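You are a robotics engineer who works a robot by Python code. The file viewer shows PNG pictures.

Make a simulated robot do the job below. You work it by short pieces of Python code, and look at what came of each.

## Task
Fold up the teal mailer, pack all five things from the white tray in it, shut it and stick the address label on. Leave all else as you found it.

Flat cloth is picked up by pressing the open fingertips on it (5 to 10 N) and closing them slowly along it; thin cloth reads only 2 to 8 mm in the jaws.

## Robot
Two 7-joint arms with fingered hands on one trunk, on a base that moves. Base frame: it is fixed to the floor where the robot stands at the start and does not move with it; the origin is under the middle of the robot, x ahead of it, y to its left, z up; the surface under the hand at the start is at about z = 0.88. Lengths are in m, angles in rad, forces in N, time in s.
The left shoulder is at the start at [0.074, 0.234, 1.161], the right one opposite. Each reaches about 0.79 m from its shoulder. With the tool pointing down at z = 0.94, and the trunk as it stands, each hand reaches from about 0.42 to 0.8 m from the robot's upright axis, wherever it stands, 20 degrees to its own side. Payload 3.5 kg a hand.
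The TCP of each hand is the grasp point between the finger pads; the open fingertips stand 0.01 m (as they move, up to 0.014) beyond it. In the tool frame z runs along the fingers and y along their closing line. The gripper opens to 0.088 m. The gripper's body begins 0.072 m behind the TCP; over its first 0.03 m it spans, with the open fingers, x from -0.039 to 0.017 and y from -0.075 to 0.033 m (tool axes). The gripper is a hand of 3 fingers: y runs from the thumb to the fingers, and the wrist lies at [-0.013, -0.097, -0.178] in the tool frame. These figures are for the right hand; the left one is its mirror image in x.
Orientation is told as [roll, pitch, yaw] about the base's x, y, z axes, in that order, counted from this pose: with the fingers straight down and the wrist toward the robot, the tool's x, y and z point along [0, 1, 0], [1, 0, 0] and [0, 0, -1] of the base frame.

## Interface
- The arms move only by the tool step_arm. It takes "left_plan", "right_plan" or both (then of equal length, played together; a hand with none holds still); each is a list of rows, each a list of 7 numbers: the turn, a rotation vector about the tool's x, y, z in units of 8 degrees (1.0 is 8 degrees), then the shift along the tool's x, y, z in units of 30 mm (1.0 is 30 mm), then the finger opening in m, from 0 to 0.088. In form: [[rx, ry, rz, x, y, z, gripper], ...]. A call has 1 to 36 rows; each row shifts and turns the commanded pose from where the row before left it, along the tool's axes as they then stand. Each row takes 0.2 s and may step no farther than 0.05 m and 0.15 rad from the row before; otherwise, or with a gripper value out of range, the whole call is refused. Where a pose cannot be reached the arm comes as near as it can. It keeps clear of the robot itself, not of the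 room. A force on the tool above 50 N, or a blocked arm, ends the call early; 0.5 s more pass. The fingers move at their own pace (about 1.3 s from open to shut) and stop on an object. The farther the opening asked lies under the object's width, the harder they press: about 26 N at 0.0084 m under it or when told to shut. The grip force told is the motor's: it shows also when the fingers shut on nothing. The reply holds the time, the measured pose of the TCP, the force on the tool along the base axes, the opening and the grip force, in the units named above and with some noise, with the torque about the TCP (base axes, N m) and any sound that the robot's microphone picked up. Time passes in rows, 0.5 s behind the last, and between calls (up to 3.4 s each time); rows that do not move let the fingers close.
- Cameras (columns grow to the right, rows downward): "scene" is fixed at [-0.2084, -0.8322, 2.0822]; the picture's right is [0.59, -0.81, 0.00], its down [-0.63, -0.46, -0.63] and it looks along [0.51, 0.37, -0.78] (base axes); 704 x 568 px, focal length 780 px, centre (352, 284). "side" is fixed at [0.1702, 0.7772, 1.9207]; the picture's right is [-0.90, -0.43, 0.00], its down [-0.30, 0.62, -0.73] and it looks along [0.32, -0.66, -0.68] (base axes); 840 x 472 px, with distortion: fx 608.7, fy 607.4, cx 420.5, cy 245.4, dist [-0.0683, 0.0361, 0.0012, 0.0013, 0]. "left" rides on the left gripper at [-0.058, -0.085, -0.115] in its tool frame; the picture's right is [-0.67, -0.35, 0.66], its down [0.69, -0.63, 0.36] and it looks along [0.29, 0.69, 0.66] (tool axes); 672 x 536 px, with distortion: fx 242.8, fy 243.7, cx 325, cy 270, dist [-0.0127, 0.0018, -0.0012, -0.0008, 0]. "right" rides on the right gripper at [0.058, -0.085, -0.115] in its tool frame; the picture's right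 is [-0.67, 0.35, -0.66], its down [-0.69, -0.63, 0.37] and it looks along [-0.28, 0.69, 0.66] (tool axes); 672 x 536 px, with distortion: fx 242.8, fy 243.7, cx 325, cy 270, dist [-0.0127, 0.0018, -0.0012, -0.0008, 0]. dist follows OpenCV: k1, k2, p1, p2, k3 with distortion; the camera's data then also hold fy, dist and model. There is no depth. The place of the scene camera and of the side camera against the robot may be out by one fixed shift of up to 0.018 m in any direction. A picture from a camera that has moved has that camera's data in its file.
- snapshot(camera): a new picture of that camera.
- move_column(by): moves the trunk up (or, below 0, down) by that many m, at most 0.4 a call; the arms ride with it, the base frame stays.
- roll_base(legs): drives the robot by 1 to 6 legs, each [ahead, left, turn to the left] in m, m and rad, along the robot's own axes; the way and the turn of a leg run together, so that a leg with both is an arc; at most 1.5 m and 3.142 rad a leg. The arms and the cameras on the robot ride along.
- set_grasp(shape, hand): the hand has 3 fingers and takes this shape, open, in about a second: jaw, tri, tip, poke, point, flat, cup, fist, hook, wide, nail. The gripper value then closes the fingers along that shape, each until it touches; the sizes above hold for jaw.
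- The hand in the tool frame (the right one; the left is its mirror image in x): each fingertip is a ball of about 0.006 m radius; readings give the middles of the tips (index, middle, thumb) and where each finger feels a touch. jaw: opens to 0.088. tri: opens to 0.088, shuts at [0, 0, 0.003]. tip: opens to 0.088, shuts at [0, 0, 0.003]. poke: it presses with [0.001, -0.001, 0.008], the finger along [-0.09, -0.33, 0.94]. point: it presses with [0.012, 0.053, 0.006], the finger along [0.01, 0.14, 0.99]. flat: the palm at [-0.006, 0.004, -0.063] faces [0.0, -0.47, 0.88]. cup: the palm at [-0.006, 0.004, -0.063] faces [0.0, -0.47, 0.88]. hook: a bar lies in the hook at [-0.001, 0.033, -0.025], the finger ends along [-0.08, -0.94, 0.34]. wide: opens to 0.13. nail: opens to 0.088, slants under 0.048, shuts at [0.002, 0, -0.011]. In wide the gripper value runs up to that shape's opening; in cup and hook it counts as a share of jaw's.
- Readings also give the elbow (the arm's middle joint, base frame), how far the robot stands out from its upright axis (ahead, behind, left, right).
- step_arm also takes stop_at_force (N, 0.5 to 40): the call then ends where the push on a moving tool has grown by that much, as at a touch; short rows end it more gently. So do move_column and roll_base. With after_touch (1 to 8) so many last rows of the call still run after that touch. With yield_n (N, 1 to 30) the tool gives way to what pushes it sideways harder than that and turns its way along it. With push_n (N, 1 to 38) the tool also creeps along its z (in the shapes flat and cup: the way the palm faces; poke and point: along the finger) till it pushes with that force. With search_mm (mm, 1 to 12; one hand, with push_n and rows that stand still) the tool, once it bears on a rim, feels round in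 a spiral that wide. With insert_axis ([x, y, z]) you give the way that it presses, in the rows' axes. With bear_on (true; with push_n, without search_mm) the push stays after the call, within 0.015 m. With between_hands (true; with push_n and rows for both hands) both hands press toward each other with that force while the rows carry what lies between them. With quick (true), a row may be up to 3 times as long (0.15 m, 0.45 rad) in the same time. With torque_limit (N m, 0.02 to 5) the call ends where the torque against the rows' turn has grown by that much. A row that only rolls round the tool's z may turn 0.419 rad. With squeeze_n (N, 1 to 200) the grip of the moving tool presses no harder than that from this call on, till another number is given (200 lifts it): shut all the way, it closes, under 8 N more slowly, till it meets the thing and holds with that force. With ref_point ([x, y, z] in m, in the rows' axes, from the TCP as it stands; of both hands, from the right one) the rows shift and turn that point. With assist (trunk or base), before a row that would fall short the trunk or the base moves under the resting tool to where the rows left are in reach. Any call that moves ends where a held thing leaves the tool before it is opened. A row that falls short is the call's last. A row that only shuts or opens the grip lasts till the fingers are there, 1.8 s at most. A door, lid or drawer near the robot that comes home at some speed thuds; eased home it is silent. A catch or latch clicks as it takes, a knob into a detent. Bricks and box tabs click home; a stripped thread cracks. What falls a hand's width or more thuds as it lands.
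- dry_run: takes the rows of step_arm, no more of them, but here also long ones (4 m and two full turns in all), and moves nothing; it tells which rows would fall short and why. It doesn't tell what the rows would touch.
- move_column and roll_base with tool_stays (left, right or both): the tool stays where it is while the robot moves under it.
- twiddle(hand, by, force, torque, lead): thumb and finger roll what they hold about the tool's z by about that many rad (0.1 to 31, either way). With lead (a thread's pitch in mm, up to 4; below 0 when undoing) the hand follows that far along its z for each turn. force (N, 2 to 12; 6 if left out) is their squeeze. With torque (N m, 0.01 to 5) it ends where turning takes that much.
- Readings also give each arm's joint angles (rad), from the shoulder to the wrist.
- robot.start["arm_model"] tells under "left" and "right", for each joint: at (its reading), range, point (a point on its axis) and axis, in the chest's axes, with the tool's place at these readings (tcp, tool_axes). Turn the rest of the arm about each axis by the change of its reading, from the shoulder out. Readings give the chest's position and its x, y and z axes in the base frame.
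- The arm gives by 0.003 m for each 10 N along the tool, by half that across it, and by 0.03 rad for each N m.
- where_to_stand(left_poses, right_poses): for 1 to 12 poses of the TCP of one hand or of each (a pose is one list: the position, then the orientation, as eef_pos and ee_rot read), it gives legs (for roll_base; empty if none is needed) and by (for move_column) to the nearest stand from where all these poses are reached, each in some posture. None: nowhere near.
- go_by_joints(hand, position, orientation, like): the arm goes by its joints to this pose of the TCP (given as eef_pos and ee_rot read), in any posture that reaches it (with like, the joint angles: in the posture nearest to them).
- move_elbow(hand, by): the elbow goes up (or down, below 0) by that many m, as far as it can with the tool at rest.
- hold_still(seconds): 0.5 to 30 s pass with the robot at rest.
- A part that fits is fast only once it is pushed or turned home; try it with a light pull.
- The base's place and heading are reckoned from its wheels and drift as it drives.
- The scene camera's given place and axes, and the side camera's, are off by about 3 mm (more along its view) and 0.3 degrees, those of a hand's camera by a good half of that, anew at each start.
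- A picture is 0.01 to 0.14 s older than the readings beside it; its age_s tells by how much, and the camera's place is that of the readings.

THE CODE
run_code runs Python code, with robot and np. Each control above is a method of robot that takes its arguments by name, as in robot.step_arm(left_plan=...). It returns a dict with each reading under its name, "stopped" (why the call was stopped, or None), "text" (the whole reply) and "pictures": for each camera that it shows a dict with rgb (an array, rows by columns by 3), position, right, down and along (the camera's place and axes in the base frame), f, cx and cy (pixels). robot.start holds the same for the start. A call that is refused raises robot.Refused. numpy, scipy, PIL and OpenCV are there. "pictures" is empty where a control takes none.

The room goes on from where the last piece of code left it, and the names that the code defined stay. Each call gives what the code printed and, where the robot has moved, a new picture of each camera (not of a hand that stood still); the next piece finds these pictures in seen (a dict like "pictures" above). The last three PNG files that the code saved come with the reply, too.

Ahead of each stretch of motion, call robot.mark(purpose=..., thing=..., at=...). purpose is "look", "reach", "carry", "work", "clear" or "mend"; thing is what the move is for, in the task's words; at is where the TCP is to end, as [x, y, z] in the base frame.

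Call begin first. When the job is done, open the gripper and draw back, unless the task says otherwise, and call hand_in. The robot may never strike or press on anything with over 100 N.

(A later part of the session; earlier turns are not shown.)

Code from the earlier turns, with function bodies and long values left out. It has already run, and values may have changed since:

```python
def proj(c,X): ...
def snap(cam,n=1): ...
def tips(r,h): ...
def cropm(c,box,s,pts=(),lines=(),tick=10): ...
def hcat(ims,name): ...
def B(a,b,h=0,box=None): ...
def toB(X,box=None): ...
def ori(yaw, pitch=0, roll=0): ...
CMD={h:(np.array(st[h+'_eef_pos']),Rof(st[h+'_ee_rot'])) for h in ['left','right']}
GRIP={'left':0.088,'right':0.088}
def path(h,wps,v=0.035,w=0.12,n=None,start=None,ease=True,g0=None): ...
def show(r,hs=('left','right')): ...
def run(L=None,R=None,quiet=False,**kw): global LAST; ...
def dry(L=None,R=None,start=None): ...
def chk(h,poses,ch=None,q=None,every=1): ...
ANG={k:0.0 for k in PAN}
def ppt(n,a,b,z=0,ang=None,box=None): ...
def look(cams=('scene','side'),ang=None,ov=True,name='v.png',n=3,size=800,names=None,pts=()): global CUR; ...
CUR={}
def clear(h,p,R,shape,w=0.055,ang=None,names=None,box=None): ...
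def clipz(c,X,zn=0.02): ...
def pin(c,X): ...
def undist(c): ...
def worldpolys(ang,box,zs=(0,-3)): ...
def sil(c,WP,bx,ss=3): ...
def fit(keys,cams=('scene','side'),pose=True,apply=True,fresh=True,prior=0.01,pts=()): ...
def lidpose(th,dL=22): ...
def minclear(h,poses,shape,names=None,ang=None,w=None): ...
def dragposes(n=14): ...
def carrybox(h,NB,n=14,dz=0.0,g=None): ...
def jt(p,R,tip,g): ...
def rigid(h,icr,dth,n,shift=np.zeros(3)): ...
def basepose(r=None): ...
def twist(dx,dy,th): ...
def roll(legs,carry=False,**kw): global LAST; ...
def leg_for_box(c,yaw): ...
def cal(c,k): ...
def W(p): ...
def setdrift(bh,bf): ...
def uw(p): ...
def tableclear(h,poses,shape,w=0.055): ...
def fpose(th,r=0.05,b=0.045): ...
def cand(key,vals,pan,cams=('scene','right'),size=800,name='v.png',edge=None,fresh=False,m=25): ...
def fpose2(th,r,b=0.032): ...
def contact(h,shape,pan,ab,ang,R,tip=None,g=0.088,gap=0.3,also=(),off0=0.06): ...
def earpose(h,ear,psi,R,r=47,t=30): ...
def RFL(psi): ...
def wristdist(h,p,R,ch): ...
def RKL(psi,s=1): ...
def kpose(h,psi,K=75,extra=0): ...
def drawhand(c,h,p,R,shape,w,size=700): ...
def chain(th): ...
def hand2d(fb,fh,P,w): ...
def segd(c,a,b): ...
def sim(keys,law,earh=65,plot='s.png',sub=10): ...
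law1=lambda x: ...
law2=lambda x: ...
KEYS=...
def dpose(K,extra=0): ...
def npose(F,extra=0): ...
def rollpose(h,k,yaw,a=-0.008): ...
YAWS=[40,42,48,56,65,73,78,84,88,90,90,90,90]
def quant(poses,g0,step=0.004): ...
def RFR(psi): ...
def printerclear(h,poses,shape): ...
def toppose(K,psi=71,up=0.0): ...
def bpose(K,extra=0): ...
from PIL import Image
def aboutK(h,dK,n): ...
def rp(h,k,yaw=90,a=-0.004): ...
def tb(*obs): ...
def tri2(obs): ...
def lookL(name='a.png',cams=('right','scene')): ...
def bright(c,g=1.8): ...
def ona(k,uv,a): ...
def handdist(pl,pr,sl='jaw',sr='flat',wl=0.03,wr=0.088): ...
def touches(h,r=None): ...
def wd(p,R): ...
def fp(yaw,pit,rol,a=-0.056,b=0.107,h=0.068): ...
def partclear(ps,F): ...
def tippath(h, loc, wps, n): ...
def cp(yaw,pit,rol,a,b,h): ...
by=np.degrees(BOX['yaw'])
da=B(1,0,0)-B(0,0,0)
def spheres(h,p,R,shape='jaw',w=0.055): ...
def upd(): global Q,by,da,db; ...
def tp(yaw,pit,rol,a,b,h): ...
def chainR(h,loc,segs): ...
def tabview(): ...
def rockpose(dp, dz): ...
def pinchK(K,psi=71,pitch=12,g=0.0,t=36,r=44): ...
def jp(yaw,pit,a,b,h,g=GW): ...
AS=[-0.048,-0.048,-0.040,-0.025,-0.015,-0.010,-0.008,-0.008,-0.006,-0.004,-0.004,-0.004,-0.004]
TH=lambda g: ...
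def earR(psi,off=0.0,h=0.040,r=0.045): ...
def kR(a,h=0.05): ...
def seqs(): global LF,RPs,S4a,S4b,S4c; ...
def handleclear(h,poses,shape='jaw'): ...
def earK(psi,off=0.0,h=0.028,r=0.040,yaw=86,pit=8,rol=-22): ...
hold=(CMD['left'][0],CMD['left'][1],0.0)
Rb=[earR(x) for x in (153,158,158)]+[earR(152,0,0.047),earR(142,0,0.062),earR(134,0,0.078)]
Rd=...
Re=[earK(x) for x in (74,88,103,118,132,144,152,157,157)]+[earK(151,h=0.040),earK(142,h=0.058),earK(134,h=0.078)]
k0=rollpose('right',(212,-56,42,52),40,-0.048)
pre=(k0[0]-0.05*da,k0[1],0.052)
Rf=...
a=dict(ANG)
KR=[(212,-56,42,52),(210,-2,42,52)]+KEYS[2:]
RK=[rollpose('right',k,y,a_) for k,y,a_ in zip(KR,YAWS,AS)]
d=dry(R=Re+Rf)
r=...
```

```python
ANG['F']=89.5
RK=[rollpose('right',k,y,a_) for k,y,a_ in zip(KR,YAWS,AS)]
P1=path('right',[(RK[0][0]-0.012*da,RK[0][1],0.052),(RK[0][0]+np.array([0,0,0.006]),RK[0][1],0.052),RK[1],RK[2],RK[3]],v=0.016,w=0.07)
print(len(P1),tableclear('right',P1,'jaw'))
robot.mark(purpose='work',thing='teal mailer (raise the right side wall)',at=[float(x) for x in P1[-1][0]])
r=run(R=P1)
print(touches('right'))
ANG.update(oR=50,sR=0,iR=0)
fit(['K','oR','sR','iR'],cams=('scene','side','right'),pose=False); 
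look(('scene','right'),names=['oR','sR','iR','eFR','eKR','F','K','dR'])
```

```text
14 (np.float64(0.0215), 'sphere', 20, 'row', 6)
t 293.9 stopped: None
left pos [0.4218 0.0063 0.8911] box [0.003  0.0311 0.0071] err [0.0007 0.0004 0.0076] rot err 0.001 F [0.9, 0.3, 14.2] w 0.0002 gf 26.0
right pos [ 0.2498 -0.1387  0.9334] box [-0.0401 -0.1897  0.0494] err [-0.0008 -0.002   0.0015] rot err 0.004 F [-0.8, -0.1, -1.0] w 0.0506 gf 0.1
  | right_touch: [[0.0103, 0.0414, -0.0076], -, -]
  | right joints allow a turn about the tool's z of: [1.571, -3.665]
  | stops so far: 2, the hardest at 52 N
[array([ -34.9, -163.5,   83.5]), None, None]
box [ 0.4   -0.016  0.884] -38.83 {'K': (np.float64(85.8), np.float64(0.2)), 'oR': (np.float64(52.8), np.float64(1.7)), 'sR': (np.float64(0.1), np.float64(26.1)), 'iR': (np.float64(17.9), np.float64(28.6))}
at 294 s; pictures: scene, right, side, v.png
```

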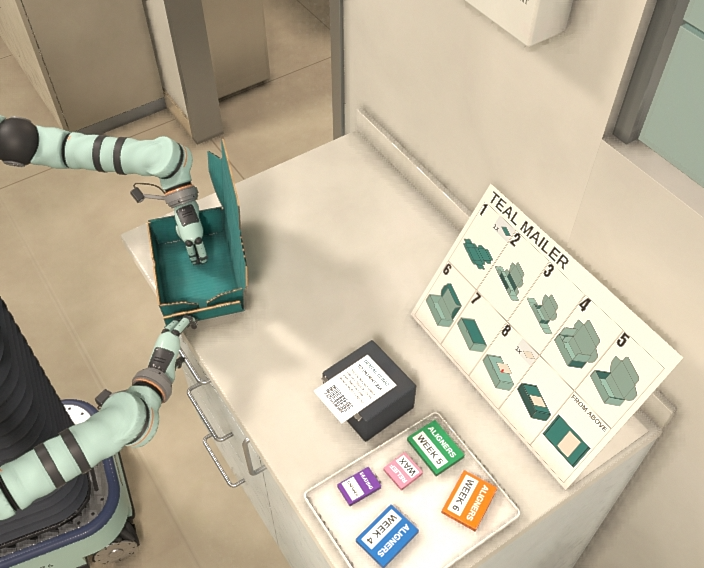

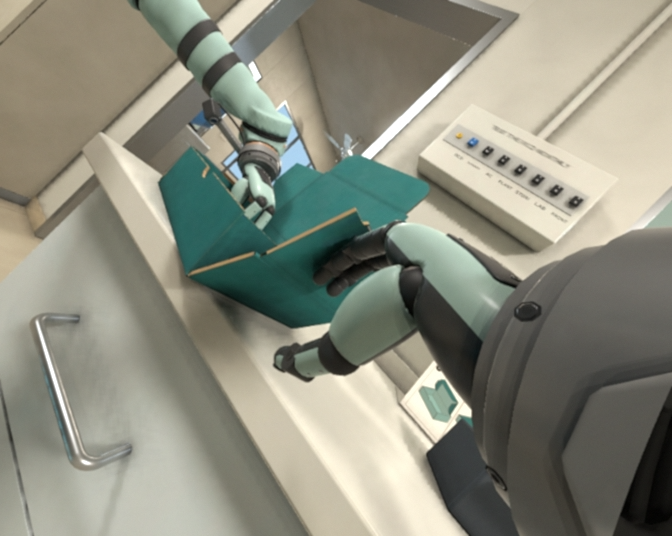

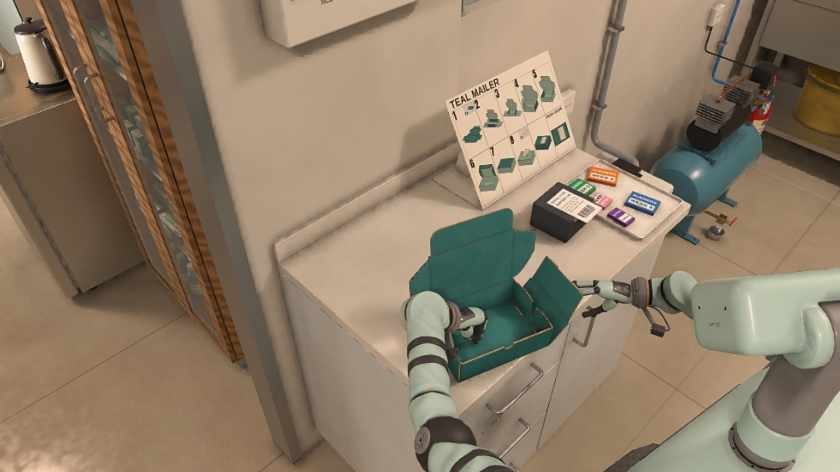

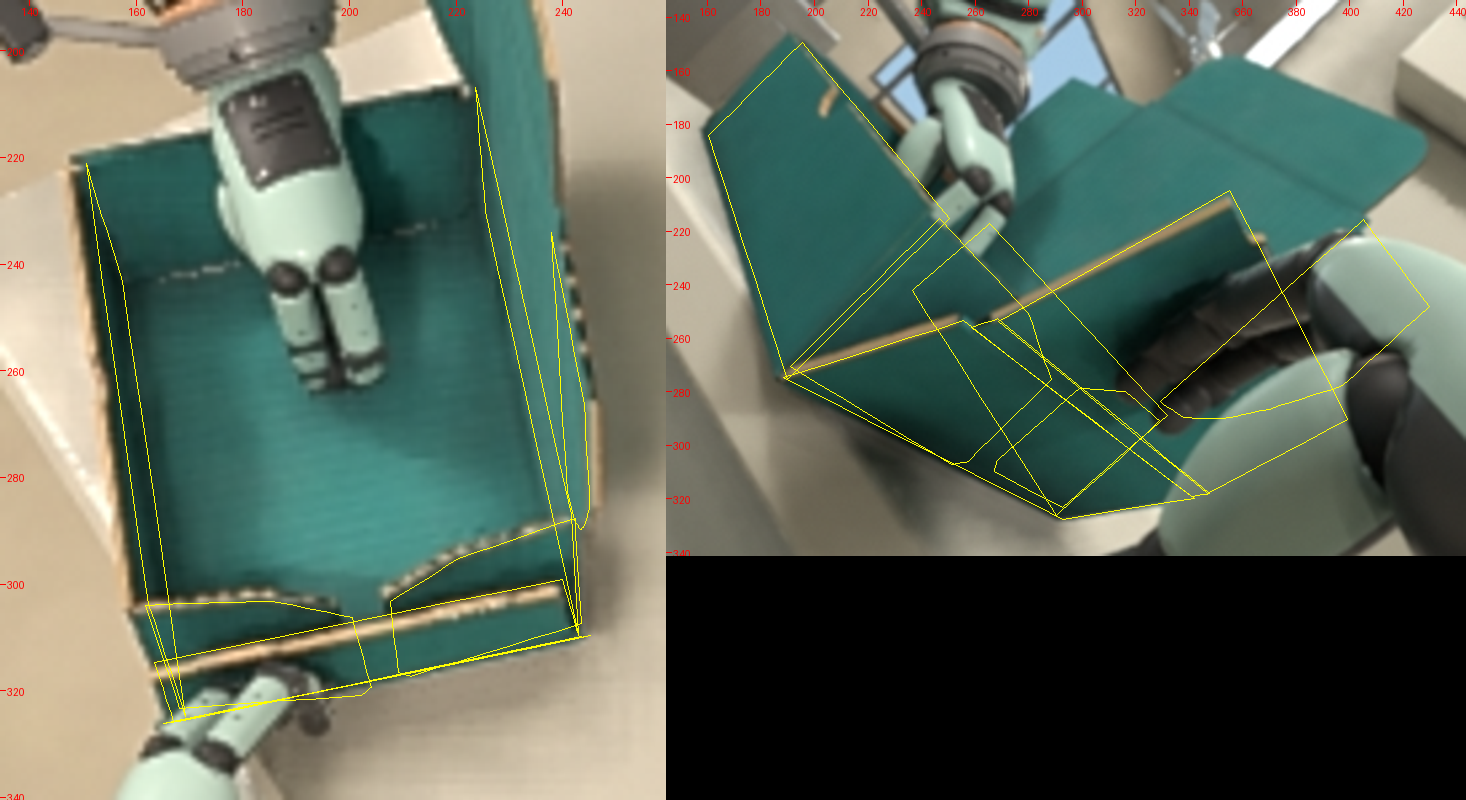

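```python
ANG.update(oR=52,sR=0,iR=15,eFR=87,eKR=86)
cand('F',[84,87,90],['F'],cams=('scene','left'),fresh=True,name='a.png',size=900,m=12)
Image.fromarray(bright(CUR['left'],1.4)['rgb']).resize((1344,1072),Image.LANCZOS).save('b.png')
for X in [(-136,105),(-136,-105)]:
    for F_ in (84,87,90):
        a=dict(ANG);a['F']=F_; print(F_,X,[proj(CUR[k],ppt('F',*X,-1.5,a)).round(1) for k in ('scene','left')])
```

```text
84 (-136, 105) [array([146.7, 222.1]), array([575.5, 341.6])]
87 (-136, 105) [array([148.4, 221.7]), array([544.9, 352.5])]
90 (-136, 105) [array([150.2, 221.3]), array([516.9, 362.9])]
84 (-136, -105) [array([158.1, 304.8]), array([341.8,  89.7])]
87 (-136, -105) [array([159.9, 304.3]), array([338.3,  93.4])]
90 (-136, -105) [array([161.8, 303.9]), array([335. ,  97.2])]
at 294 s; pictures: a.png, b.png
```

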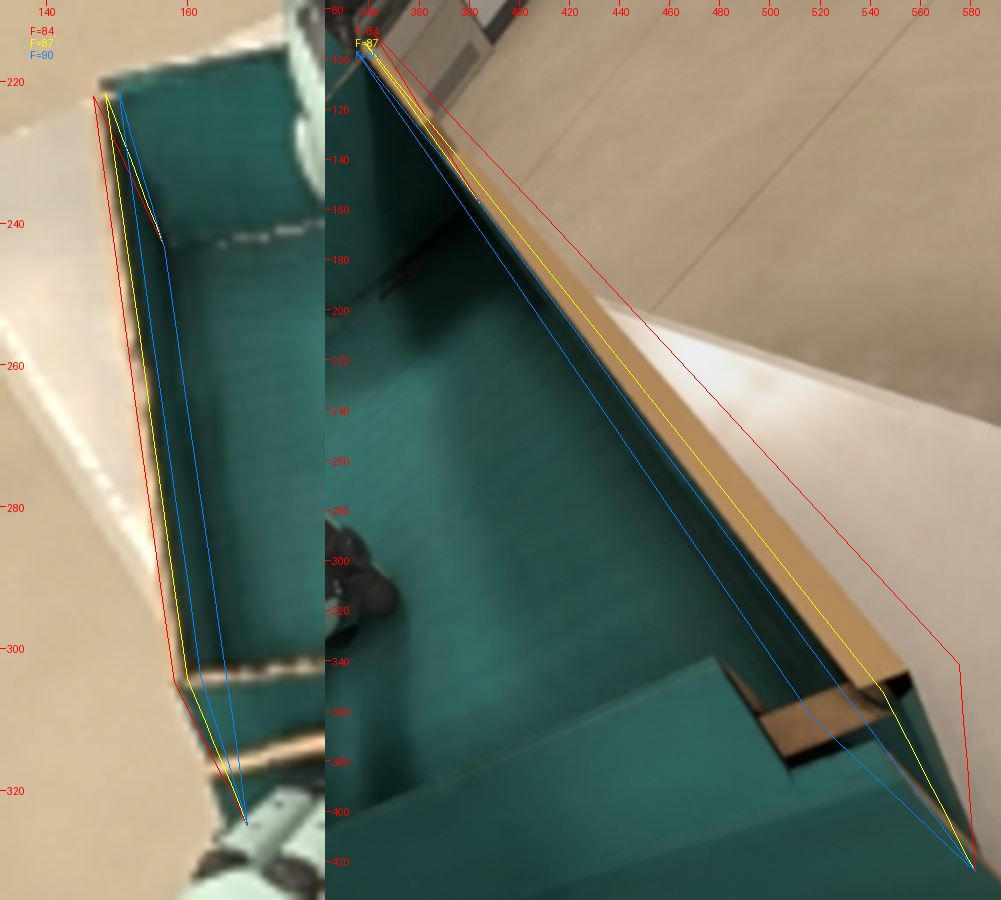

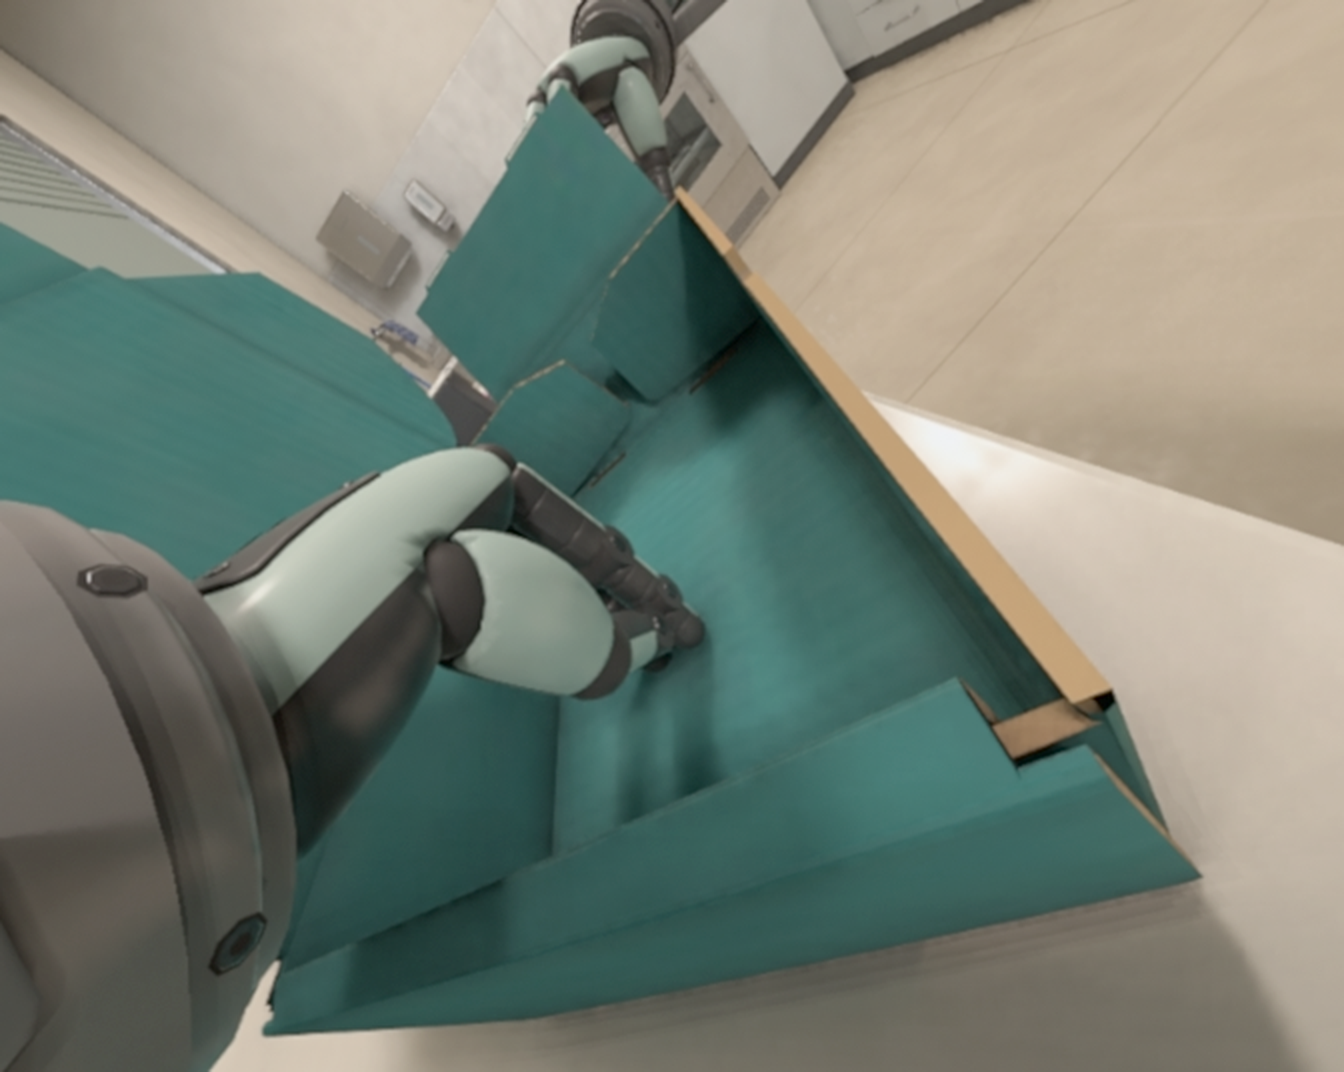

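```python
ANG.update(F=86.5,K=85.9,eFR=88,eKR=88)
hold=(CMD['left'][0],CMD['left'][1],0.0)
P2=quant(path('right',RK[4:8],v=0.014,w=0.06),0.052)
print(len(P2),[handdist(hold,p,'jaw','jaw',0.0,p[2])[0] for p in P2[-3:]],minclear('right',P2,'jaw',names=['dR','lid','F','K']))
robot.mark(purpose='work',thing='teal mailer (roll the right inner wall in)',at=[float(x) for x in P2[-1][0]])
r=run(R=P2)
print(touches('right'))
ANG.update(oR=88,sR=30,iR=50)
fit(['K','oR','sR','iR'],cams=('scene','side','right'),pose=False); 
look(('left','right'),names=['oR','sR','iR','eFR','eKR'])
```

```text
12 [np.float64(85.3), np.float64(81.9), np.float64(80.6)] (51.0, 'F', 'sphere', 28, 'row', 8)
t 296.8 stopped: None
left pos [0.4218 0.0063 0.8911] box [0.003  0.0311 0.0071] err [0.0007 0.0004 0.0076] rot err 0.001 F [0.1, -1.5, 13.6] w 0.0002 gf 25.6
right pos [ 0.3304 -0.0809  0.9537] box [-0.0135 -0.0942  0.0697] err [-0.0007  0.0006  0.0014] rot err 0.005 F [-0.4, -1.5, 3.0] w 0.0474 gf 0.0
  | right_touch: [[0.0085, 0.0312, 0.0097], [-0.0062, 0.0292, 0.0109], -]
  | right joints allow a turn about the tool's z of: [0.698, -3.316]
  | stops so far: 2, the hardest at 52 N
[array([-18.8, -63.4,  82.5]), array([ -4.3, -65.6,  80.3]), None]
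box [ 0.4   -0.016  0.884] -38.83 {'K': (np.float64(85.7), np.float64(0.1)), 'oR': (np.float64(94.0), np.float64(7.3)), 'sR': (np.float64(13.6), np.float64(22.7)), 'iR': (np.float64(51.8), np.float64(21.1))}
at 297 s; pictures: scene, right, side, v.png
```

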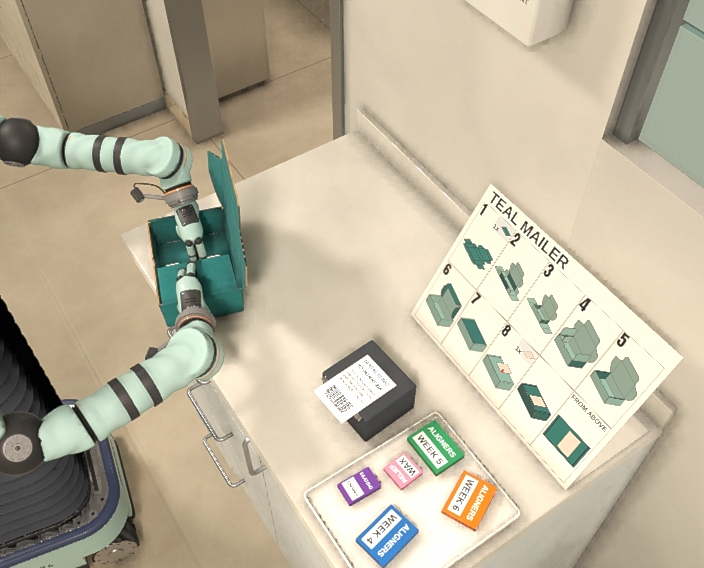

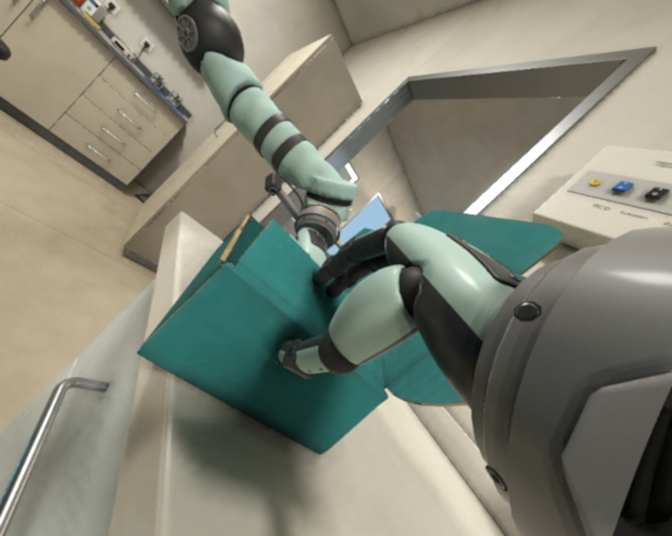

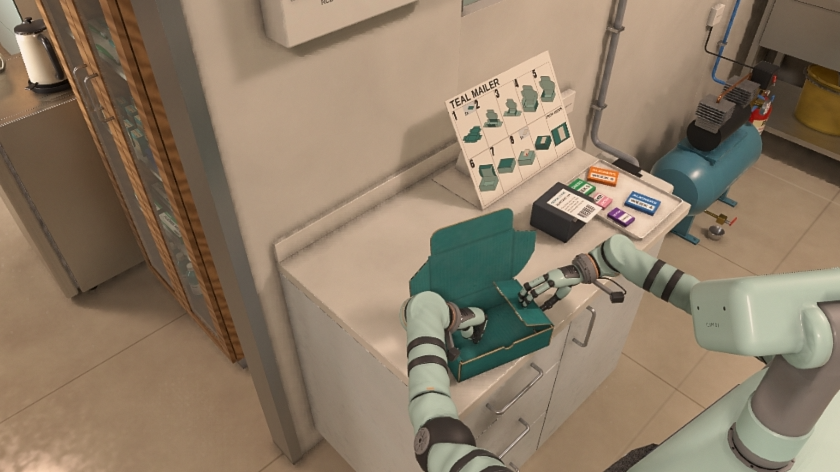

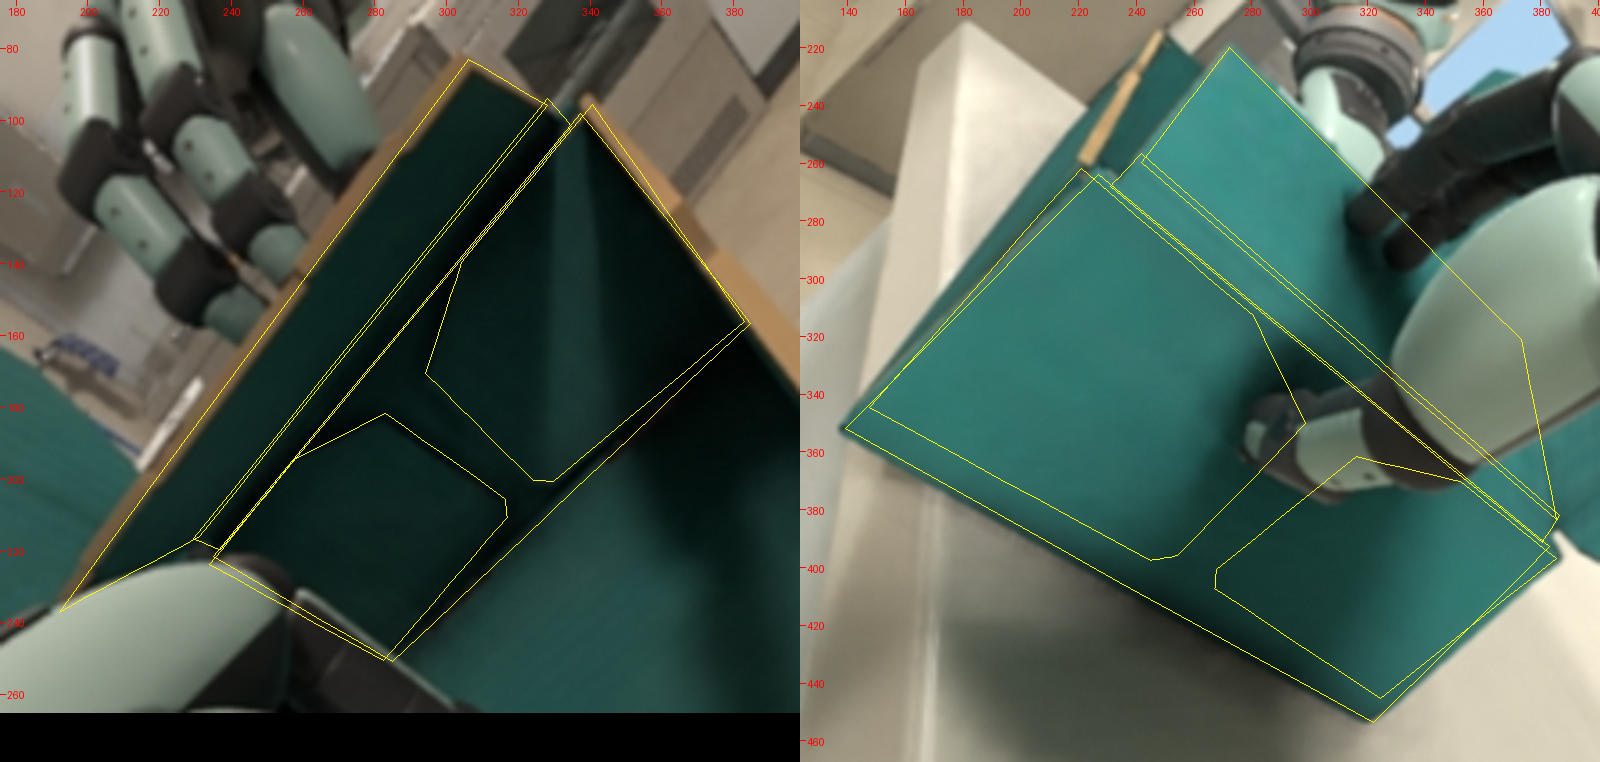

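```python
P3=quant(path('right',RK[8:10],v=0.010,w=0.06),GRIP['right'])
print(len(P3),[handdist(hold,p,'jaw','jaw',0.0,p[2])[0] for p in P3[-3:]],[round(p[2],3) for p in P3])
r=run(R=P3)
print(touches('right'))
for k in ('left','right','side','scene'): CUR[k]=cal(snap(k,4),k)
hcat([cropm(bright(CUR['left'],1.8),(180,60,420,300),3.5,tick=20),cropm(CUR['right'],(120,150,420,470),2.7,tick=20)],'a.png')
```

```text
10 [np.float64(63.0), np.float64(64.6), np.float64(64.5)] [0.048, 0.048, 0.048, 0.048, 0.048, 0.043, 0.043, 0.043, 0.039, 0.039]
t 299.3 stopped: None
left pos [0.4218 0.0063 0.8911] box [0.003  0.0311 0.0071] err [0.0007 0.0004 0.0076] rot err 0.002 F [0.3, -1.8, 14.5] w 0.0002 gf 26.3
right pos [ 0.3381 -0.0853  0.9274] box [-0.0048 -0.0928  0.0434] err [ 0.001  -0.0007  0.0024] rot err 0.002 F [-1.3, 1.0, 3.6] w 0.0367 gf 2.6
  | right_touch: [[0.0057, 0.0213, 0.0061], [-0.0099, 0.023, 0.0073], [0.0002, -0.0163, 0.0048]]
  | right joints allow a turn about the tool's z of: [2.793, -3.316]
  | stops so far: 2, the hardest at 52 N
[array([-10.5, -70.6,  43.4]), array([  5.1, -68.6,  42.7]), array([  -4.9, -107.1,   34.3])]
at 299 s; pictures: scene, right, side, a.png
```

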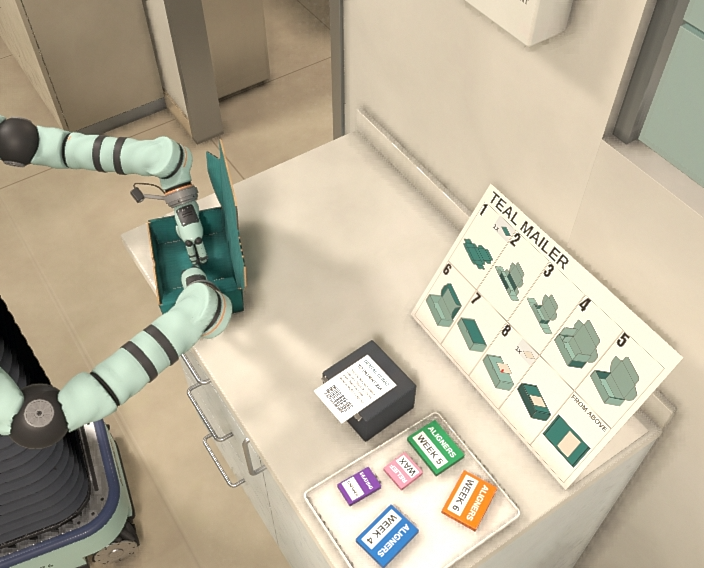

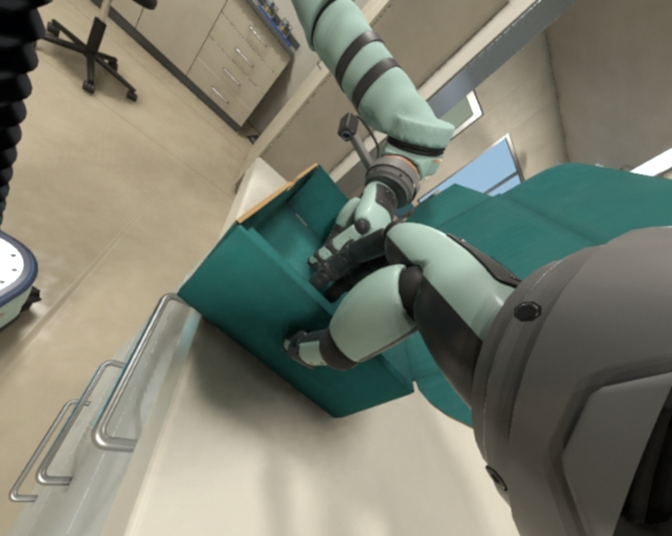

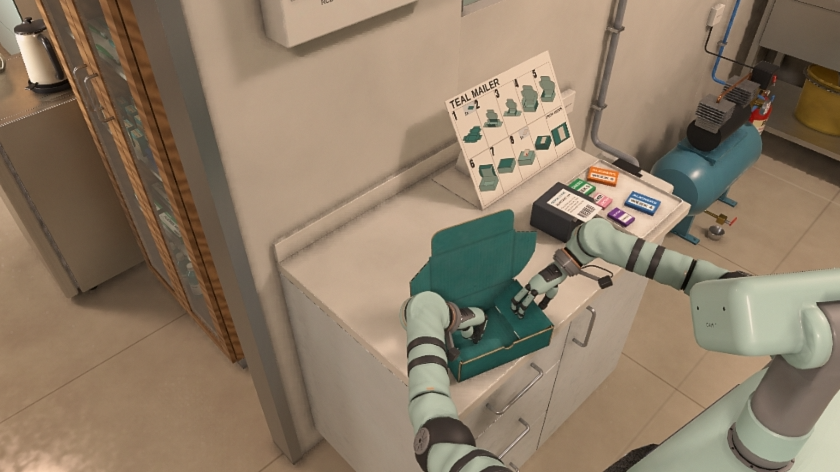

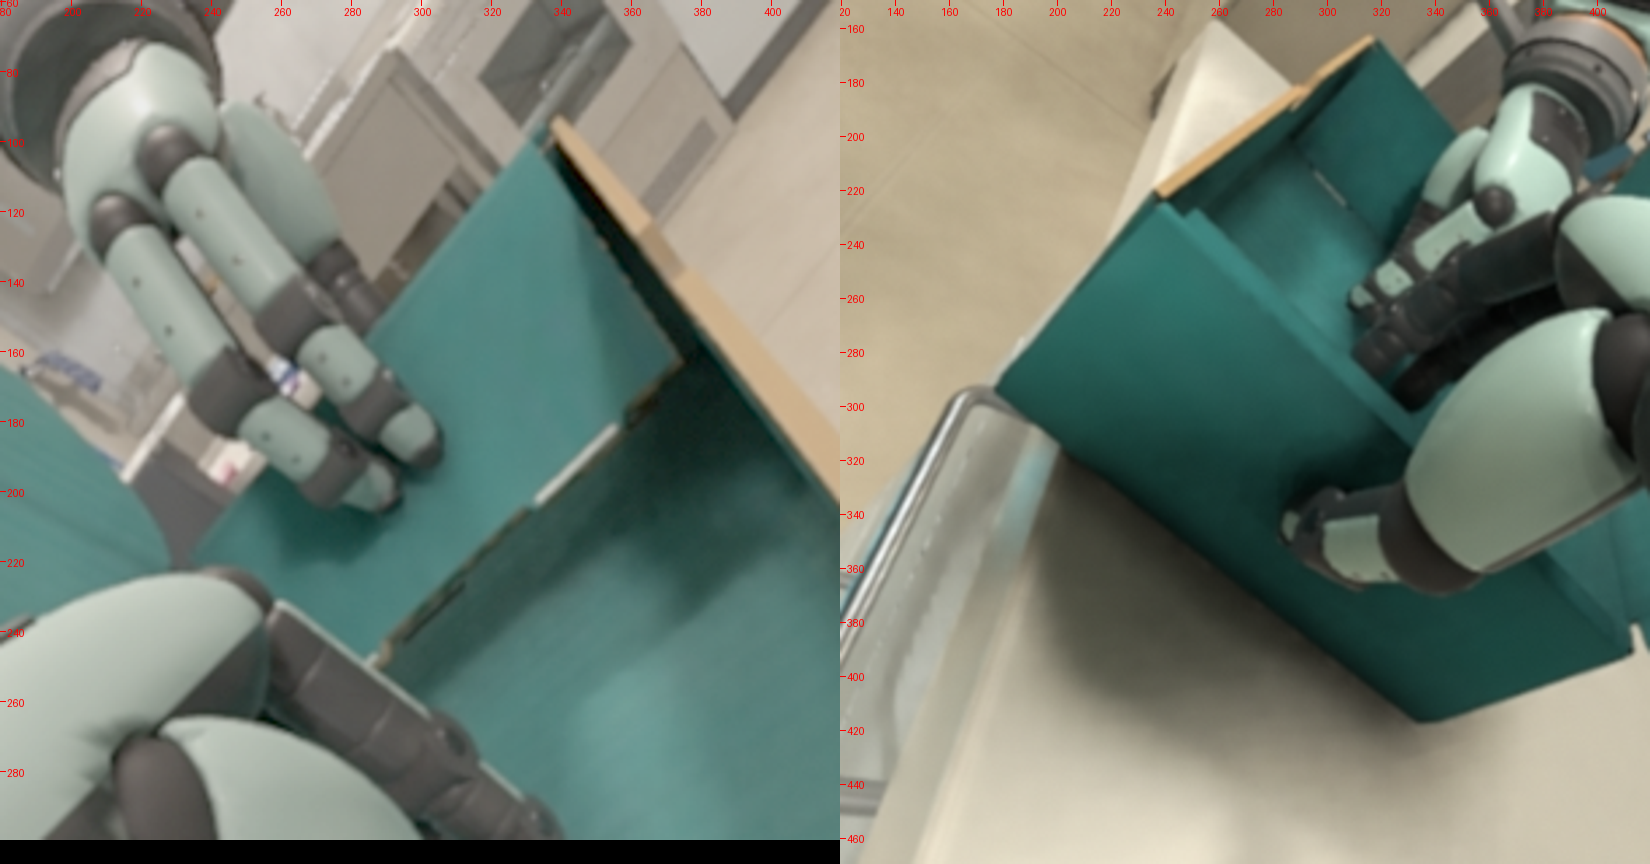

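```python
def pin(w,h=0.030,pit=6,bo=-0.1095,a=-0.004):
    # pose by the thumb's face on the outer wall
    R=ori(by+90,pit); th=np.array([0,-w/2-0.006,0.003]); return (B(a,bo-0.006,h)-R@th,R,w)
print([ (toB(x[0])*1000).round(1) for x in (RK[9],RK[10],RK[11],RK[12],pin(0.034,0.034,12),pin(0.029,0.031,9),pin(0.024,0.029,7),pin(0.019,0.029,6))])
P4=[pin(0.035,0.0335,13),pin(0.035,0.0325,11),pin(0.030,0.031,9),pin(0.030,0.030,8),pin(0.025,0.029,7),pin(0.025,0.0285,6),pin(0.025,0.0285,6)]
r=run(R=P4)
print(touches('right'))
def lookR():
    for k in ('left','right','side','scene'): CUR[k]=cal(snap(k,4),k)
    hcat([cropm(bright(CUR['left'],1.8),(200,70,420,290),4,tick=20),cropm(bright(CUR['right'],1.3),(150,150,440,450),2.9,tick=20)],'a.png')
lookR()
```

```text
[array([ -6. , -92.9,  41. ]), array([ -6. , -97.2,  33. ]), array([  -6., -102.,   31.]), array([  -6., -105.,   31.]), array([ -4. , -93.6,  41.7]), array([ -4. , -95.7,  37.2]), array([ -4. , -98. ,  34.2]), array([  -4. , -100.4,   33.6])]
t 301.2 stopped: None
left pos [0.4218 0.0063 0.8911] box [0.003  0.0311 0.0071] err [0.0007 0.0004 0.0076] rot err 0.002 F [-0.3, -1.7, 14.9] w 0.0002 gf 26.1
right pos [ 0.3351 -0.0887  0.918 ] box [-0.005  -0.0973  0.034 ] err [-0.0007  0.0007  0.0006] rot err 0.004 F [-0.5, 0.8, 1.0] w 0.0255 gf 8.5
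  | right_touch: [[0.005, 0.0153, 0.0053], [-0.0089, 0.0151, 0.0048], [-0.0003, -0.0108, 0.0023]]
  | right joints allow a turn about the tool's z of: [2.618, -1.396]
  | stops so far: 2, the hardest at 52 N
[array([-10. , -81.5,  30.4]), array([  3.9, -81.7,  30.8]), array([  -4.7, -107.8,   30.6])]
at 301 s; pictures: scene, right, side, a.png
```

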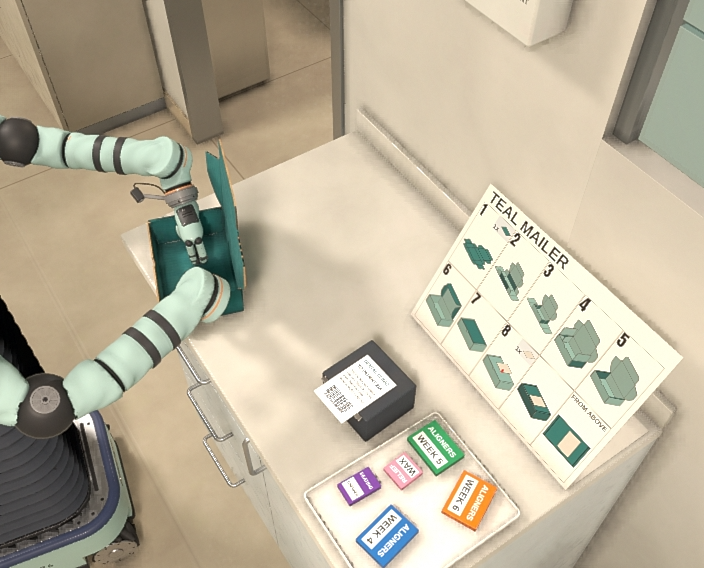

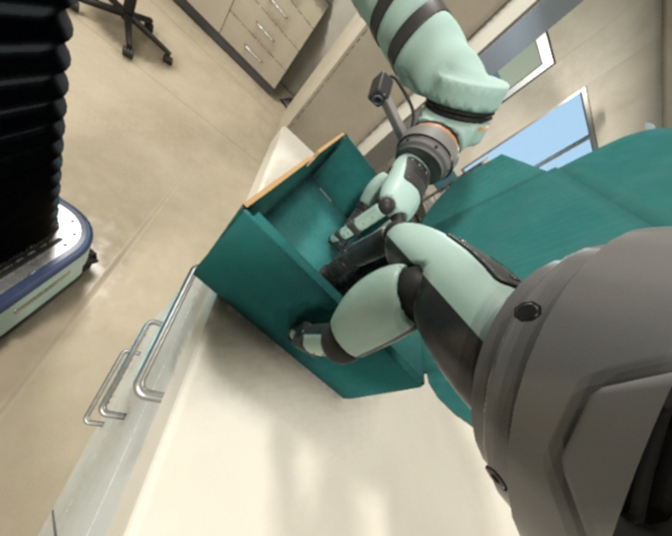

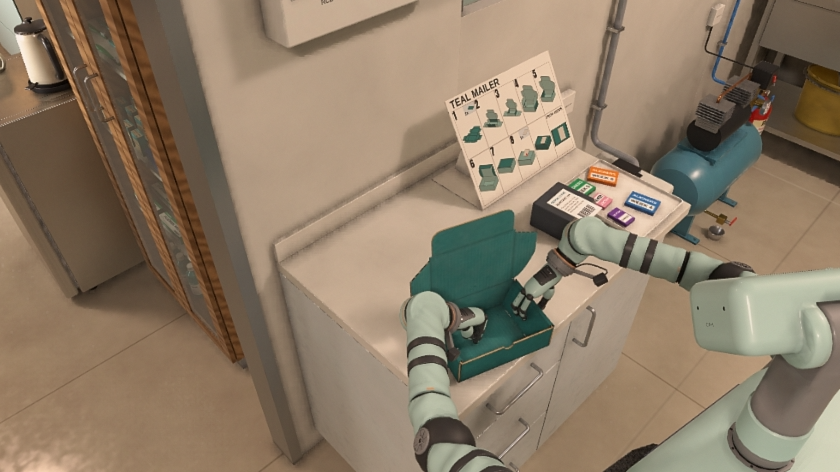

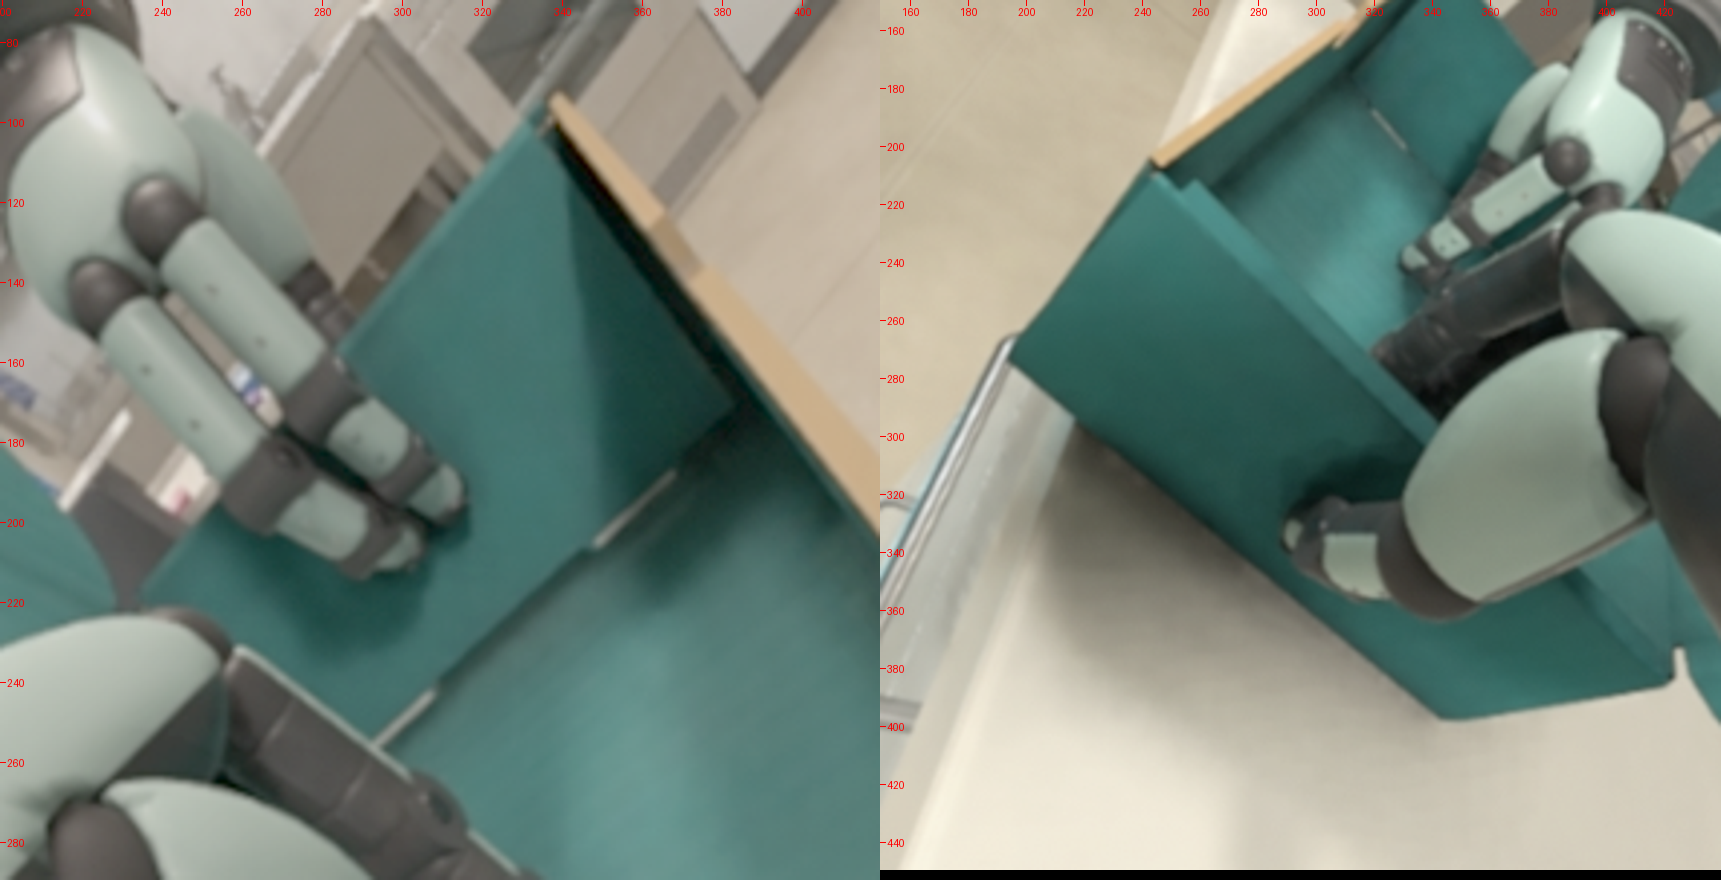

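```python
def wg(p,g): return (p[0],p[1],g)
P5=[pin(0.021,0.0283,6),pin(0.021,0.0283,6),pin(0.016,0.028,6),pin(0.016,0.028,6),wg(pin(0.012,0.028,6),0.011),wg(pin(0.0105,0.028,6),0.011),wg(pin(0.010,0.028,6),0.0),wg(pin(0.010,0.028,6),0.0)]
r=run(R=P5)
print(touches('right'))
lookR()
```

```text
t 303.6 stopped: None
left pos [0.4218 0.0063 0.8912] box [0.003  0.0311 0.0072] err [0.0007 0.0004 0.0077] rot err 0.006 F [-4.4, -0.1, 15.5] w 0.0002 gf 25.8
right pos [ 0.3336 -0.0933  0.9186] box [-0.0032 -0.1018  0.0346] err [0.0025 0.0019 0.0025] rot err 0.009 F [7.4, 2.0, 2.6] w 0.0159 gf 25.8
  | left_touch: [-, [0.0063, -0.0009, 0.0033], -]
  | right_touch: [[0.0103, 0.0125, 0.0043], [-0.009, 0.0136, 0.0041], [0.0015, -0.0069, 0.0022]]
  | right joints allow a turn about the tool's z of: [2.618, -3.491]
  | stops so far: 2, the hardest at 52 N
[array([-13.6, -88.9,  31.8]), array([  5.7, -87.8,  32. ]), array([  -4.8, -108.4,   31.6])]
at 304 s; pictures: scene, right, side, a.png
```

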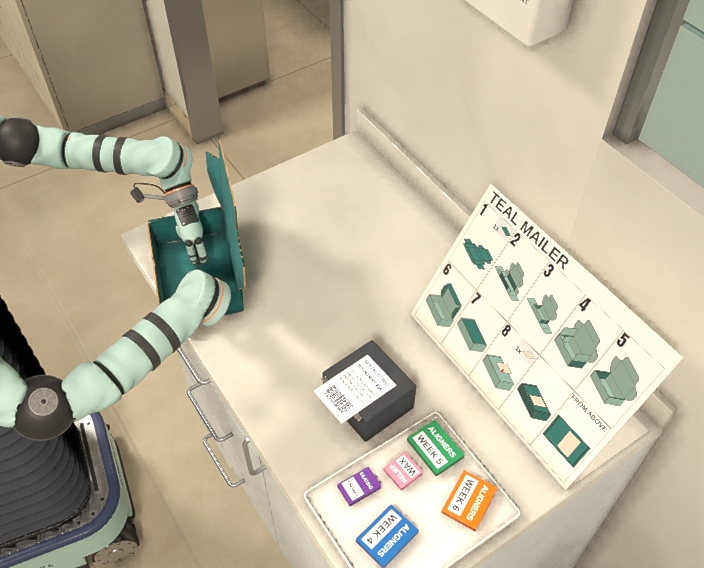

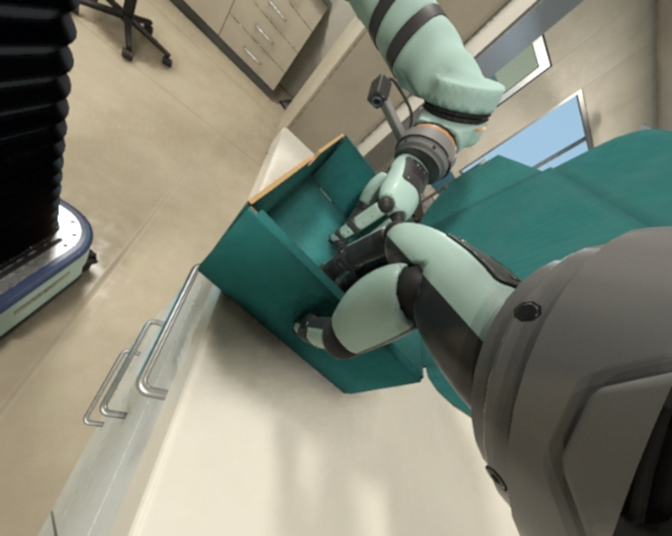

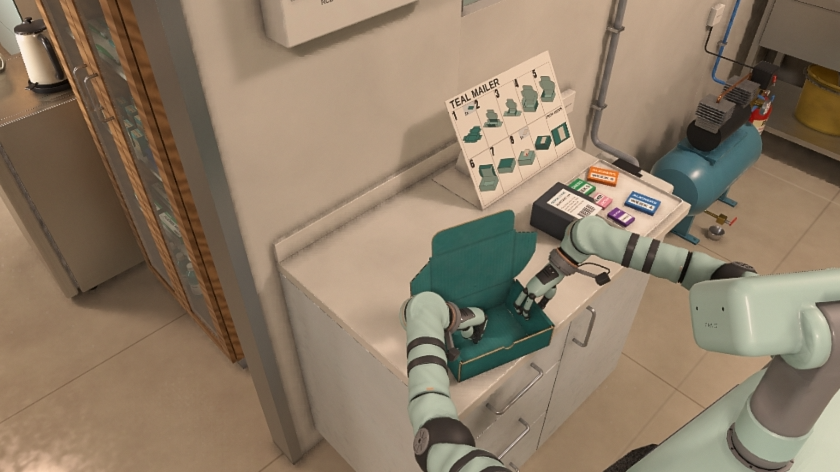

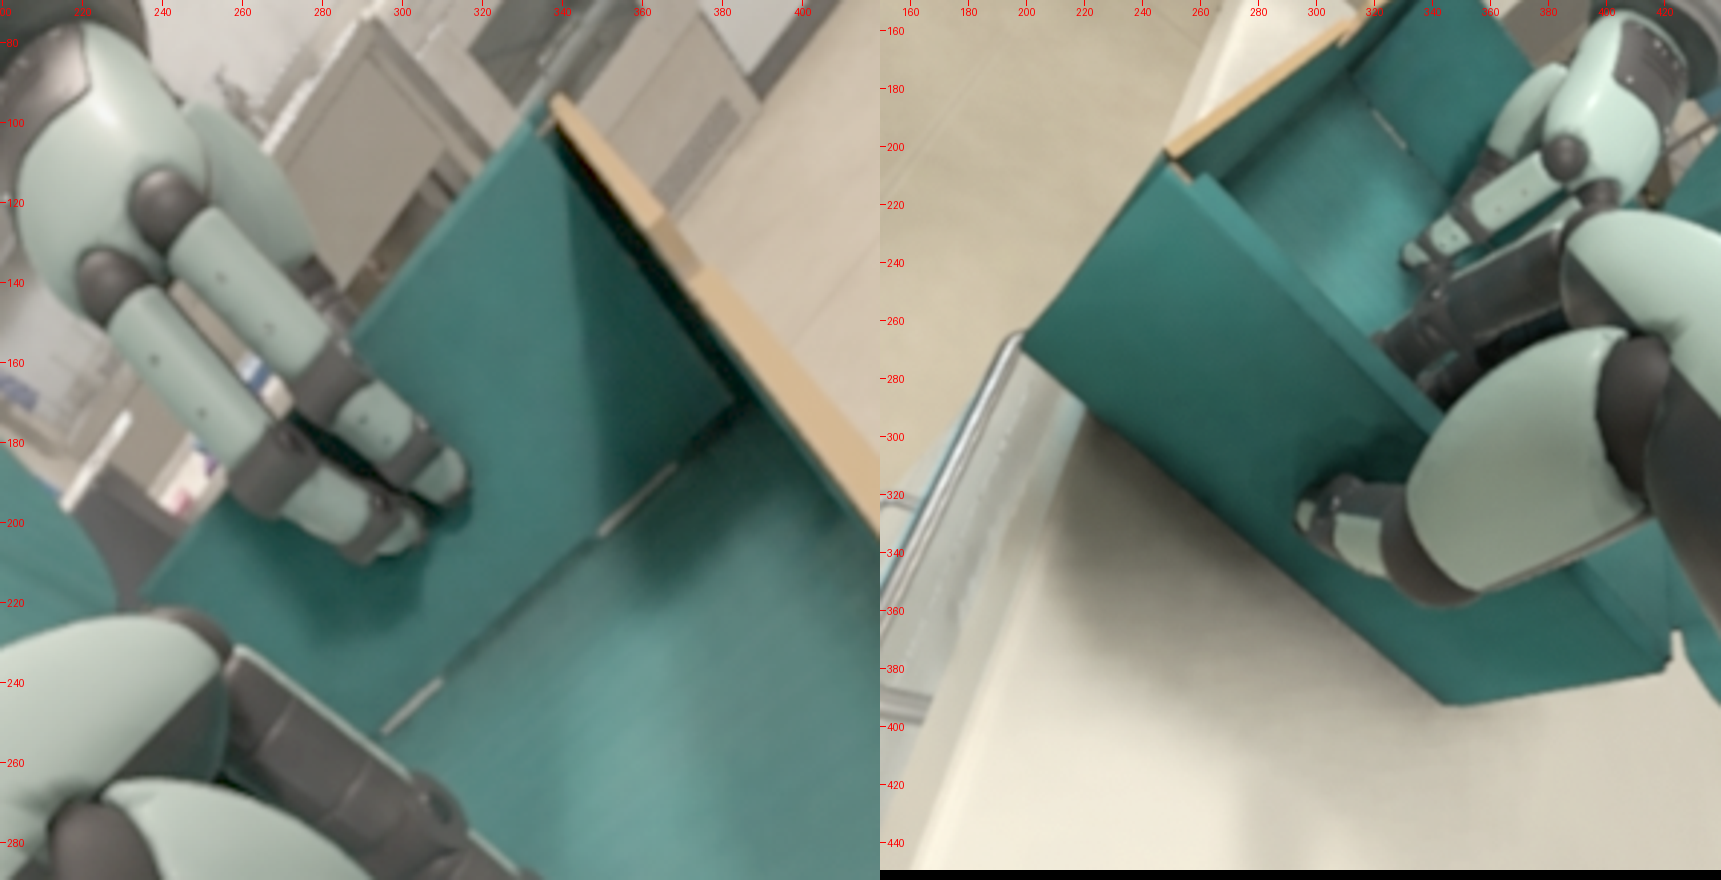

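```python
for k in ('left','right'): CUR[k]=cal(snap(k,8),k)
hcat([cropm(bright(CUR['left'],1.9),(320,85,400,215),7,tick=10),cropm(bright(CUR['right'],1.3),(230,190,290,240),12,tick=10)],'a.png')
hcat([cropm(bright(CUR['left'],1.9),(215,190,335,270),7,tick=10),cropm(bright(CUR['right'],1.5),(390,330,440,390),12,tick=10)],'b.png')
print(r['right_fingertips'],toB(tips(r,'right'))*1000)
```

```text
[[0.0106, 0.015, 0.0029], [-0.0086, 0.0164, 0.0028], [0.0001, -0.0102, 0.0015]] [[ -13.8542  -86.5774   33.431 ]
 [   5.346   -85.1935   33.65  ]
 [  -3.3518 -111.7723   31.9596]]
at 304 s; pictures: a.png, b.png
```

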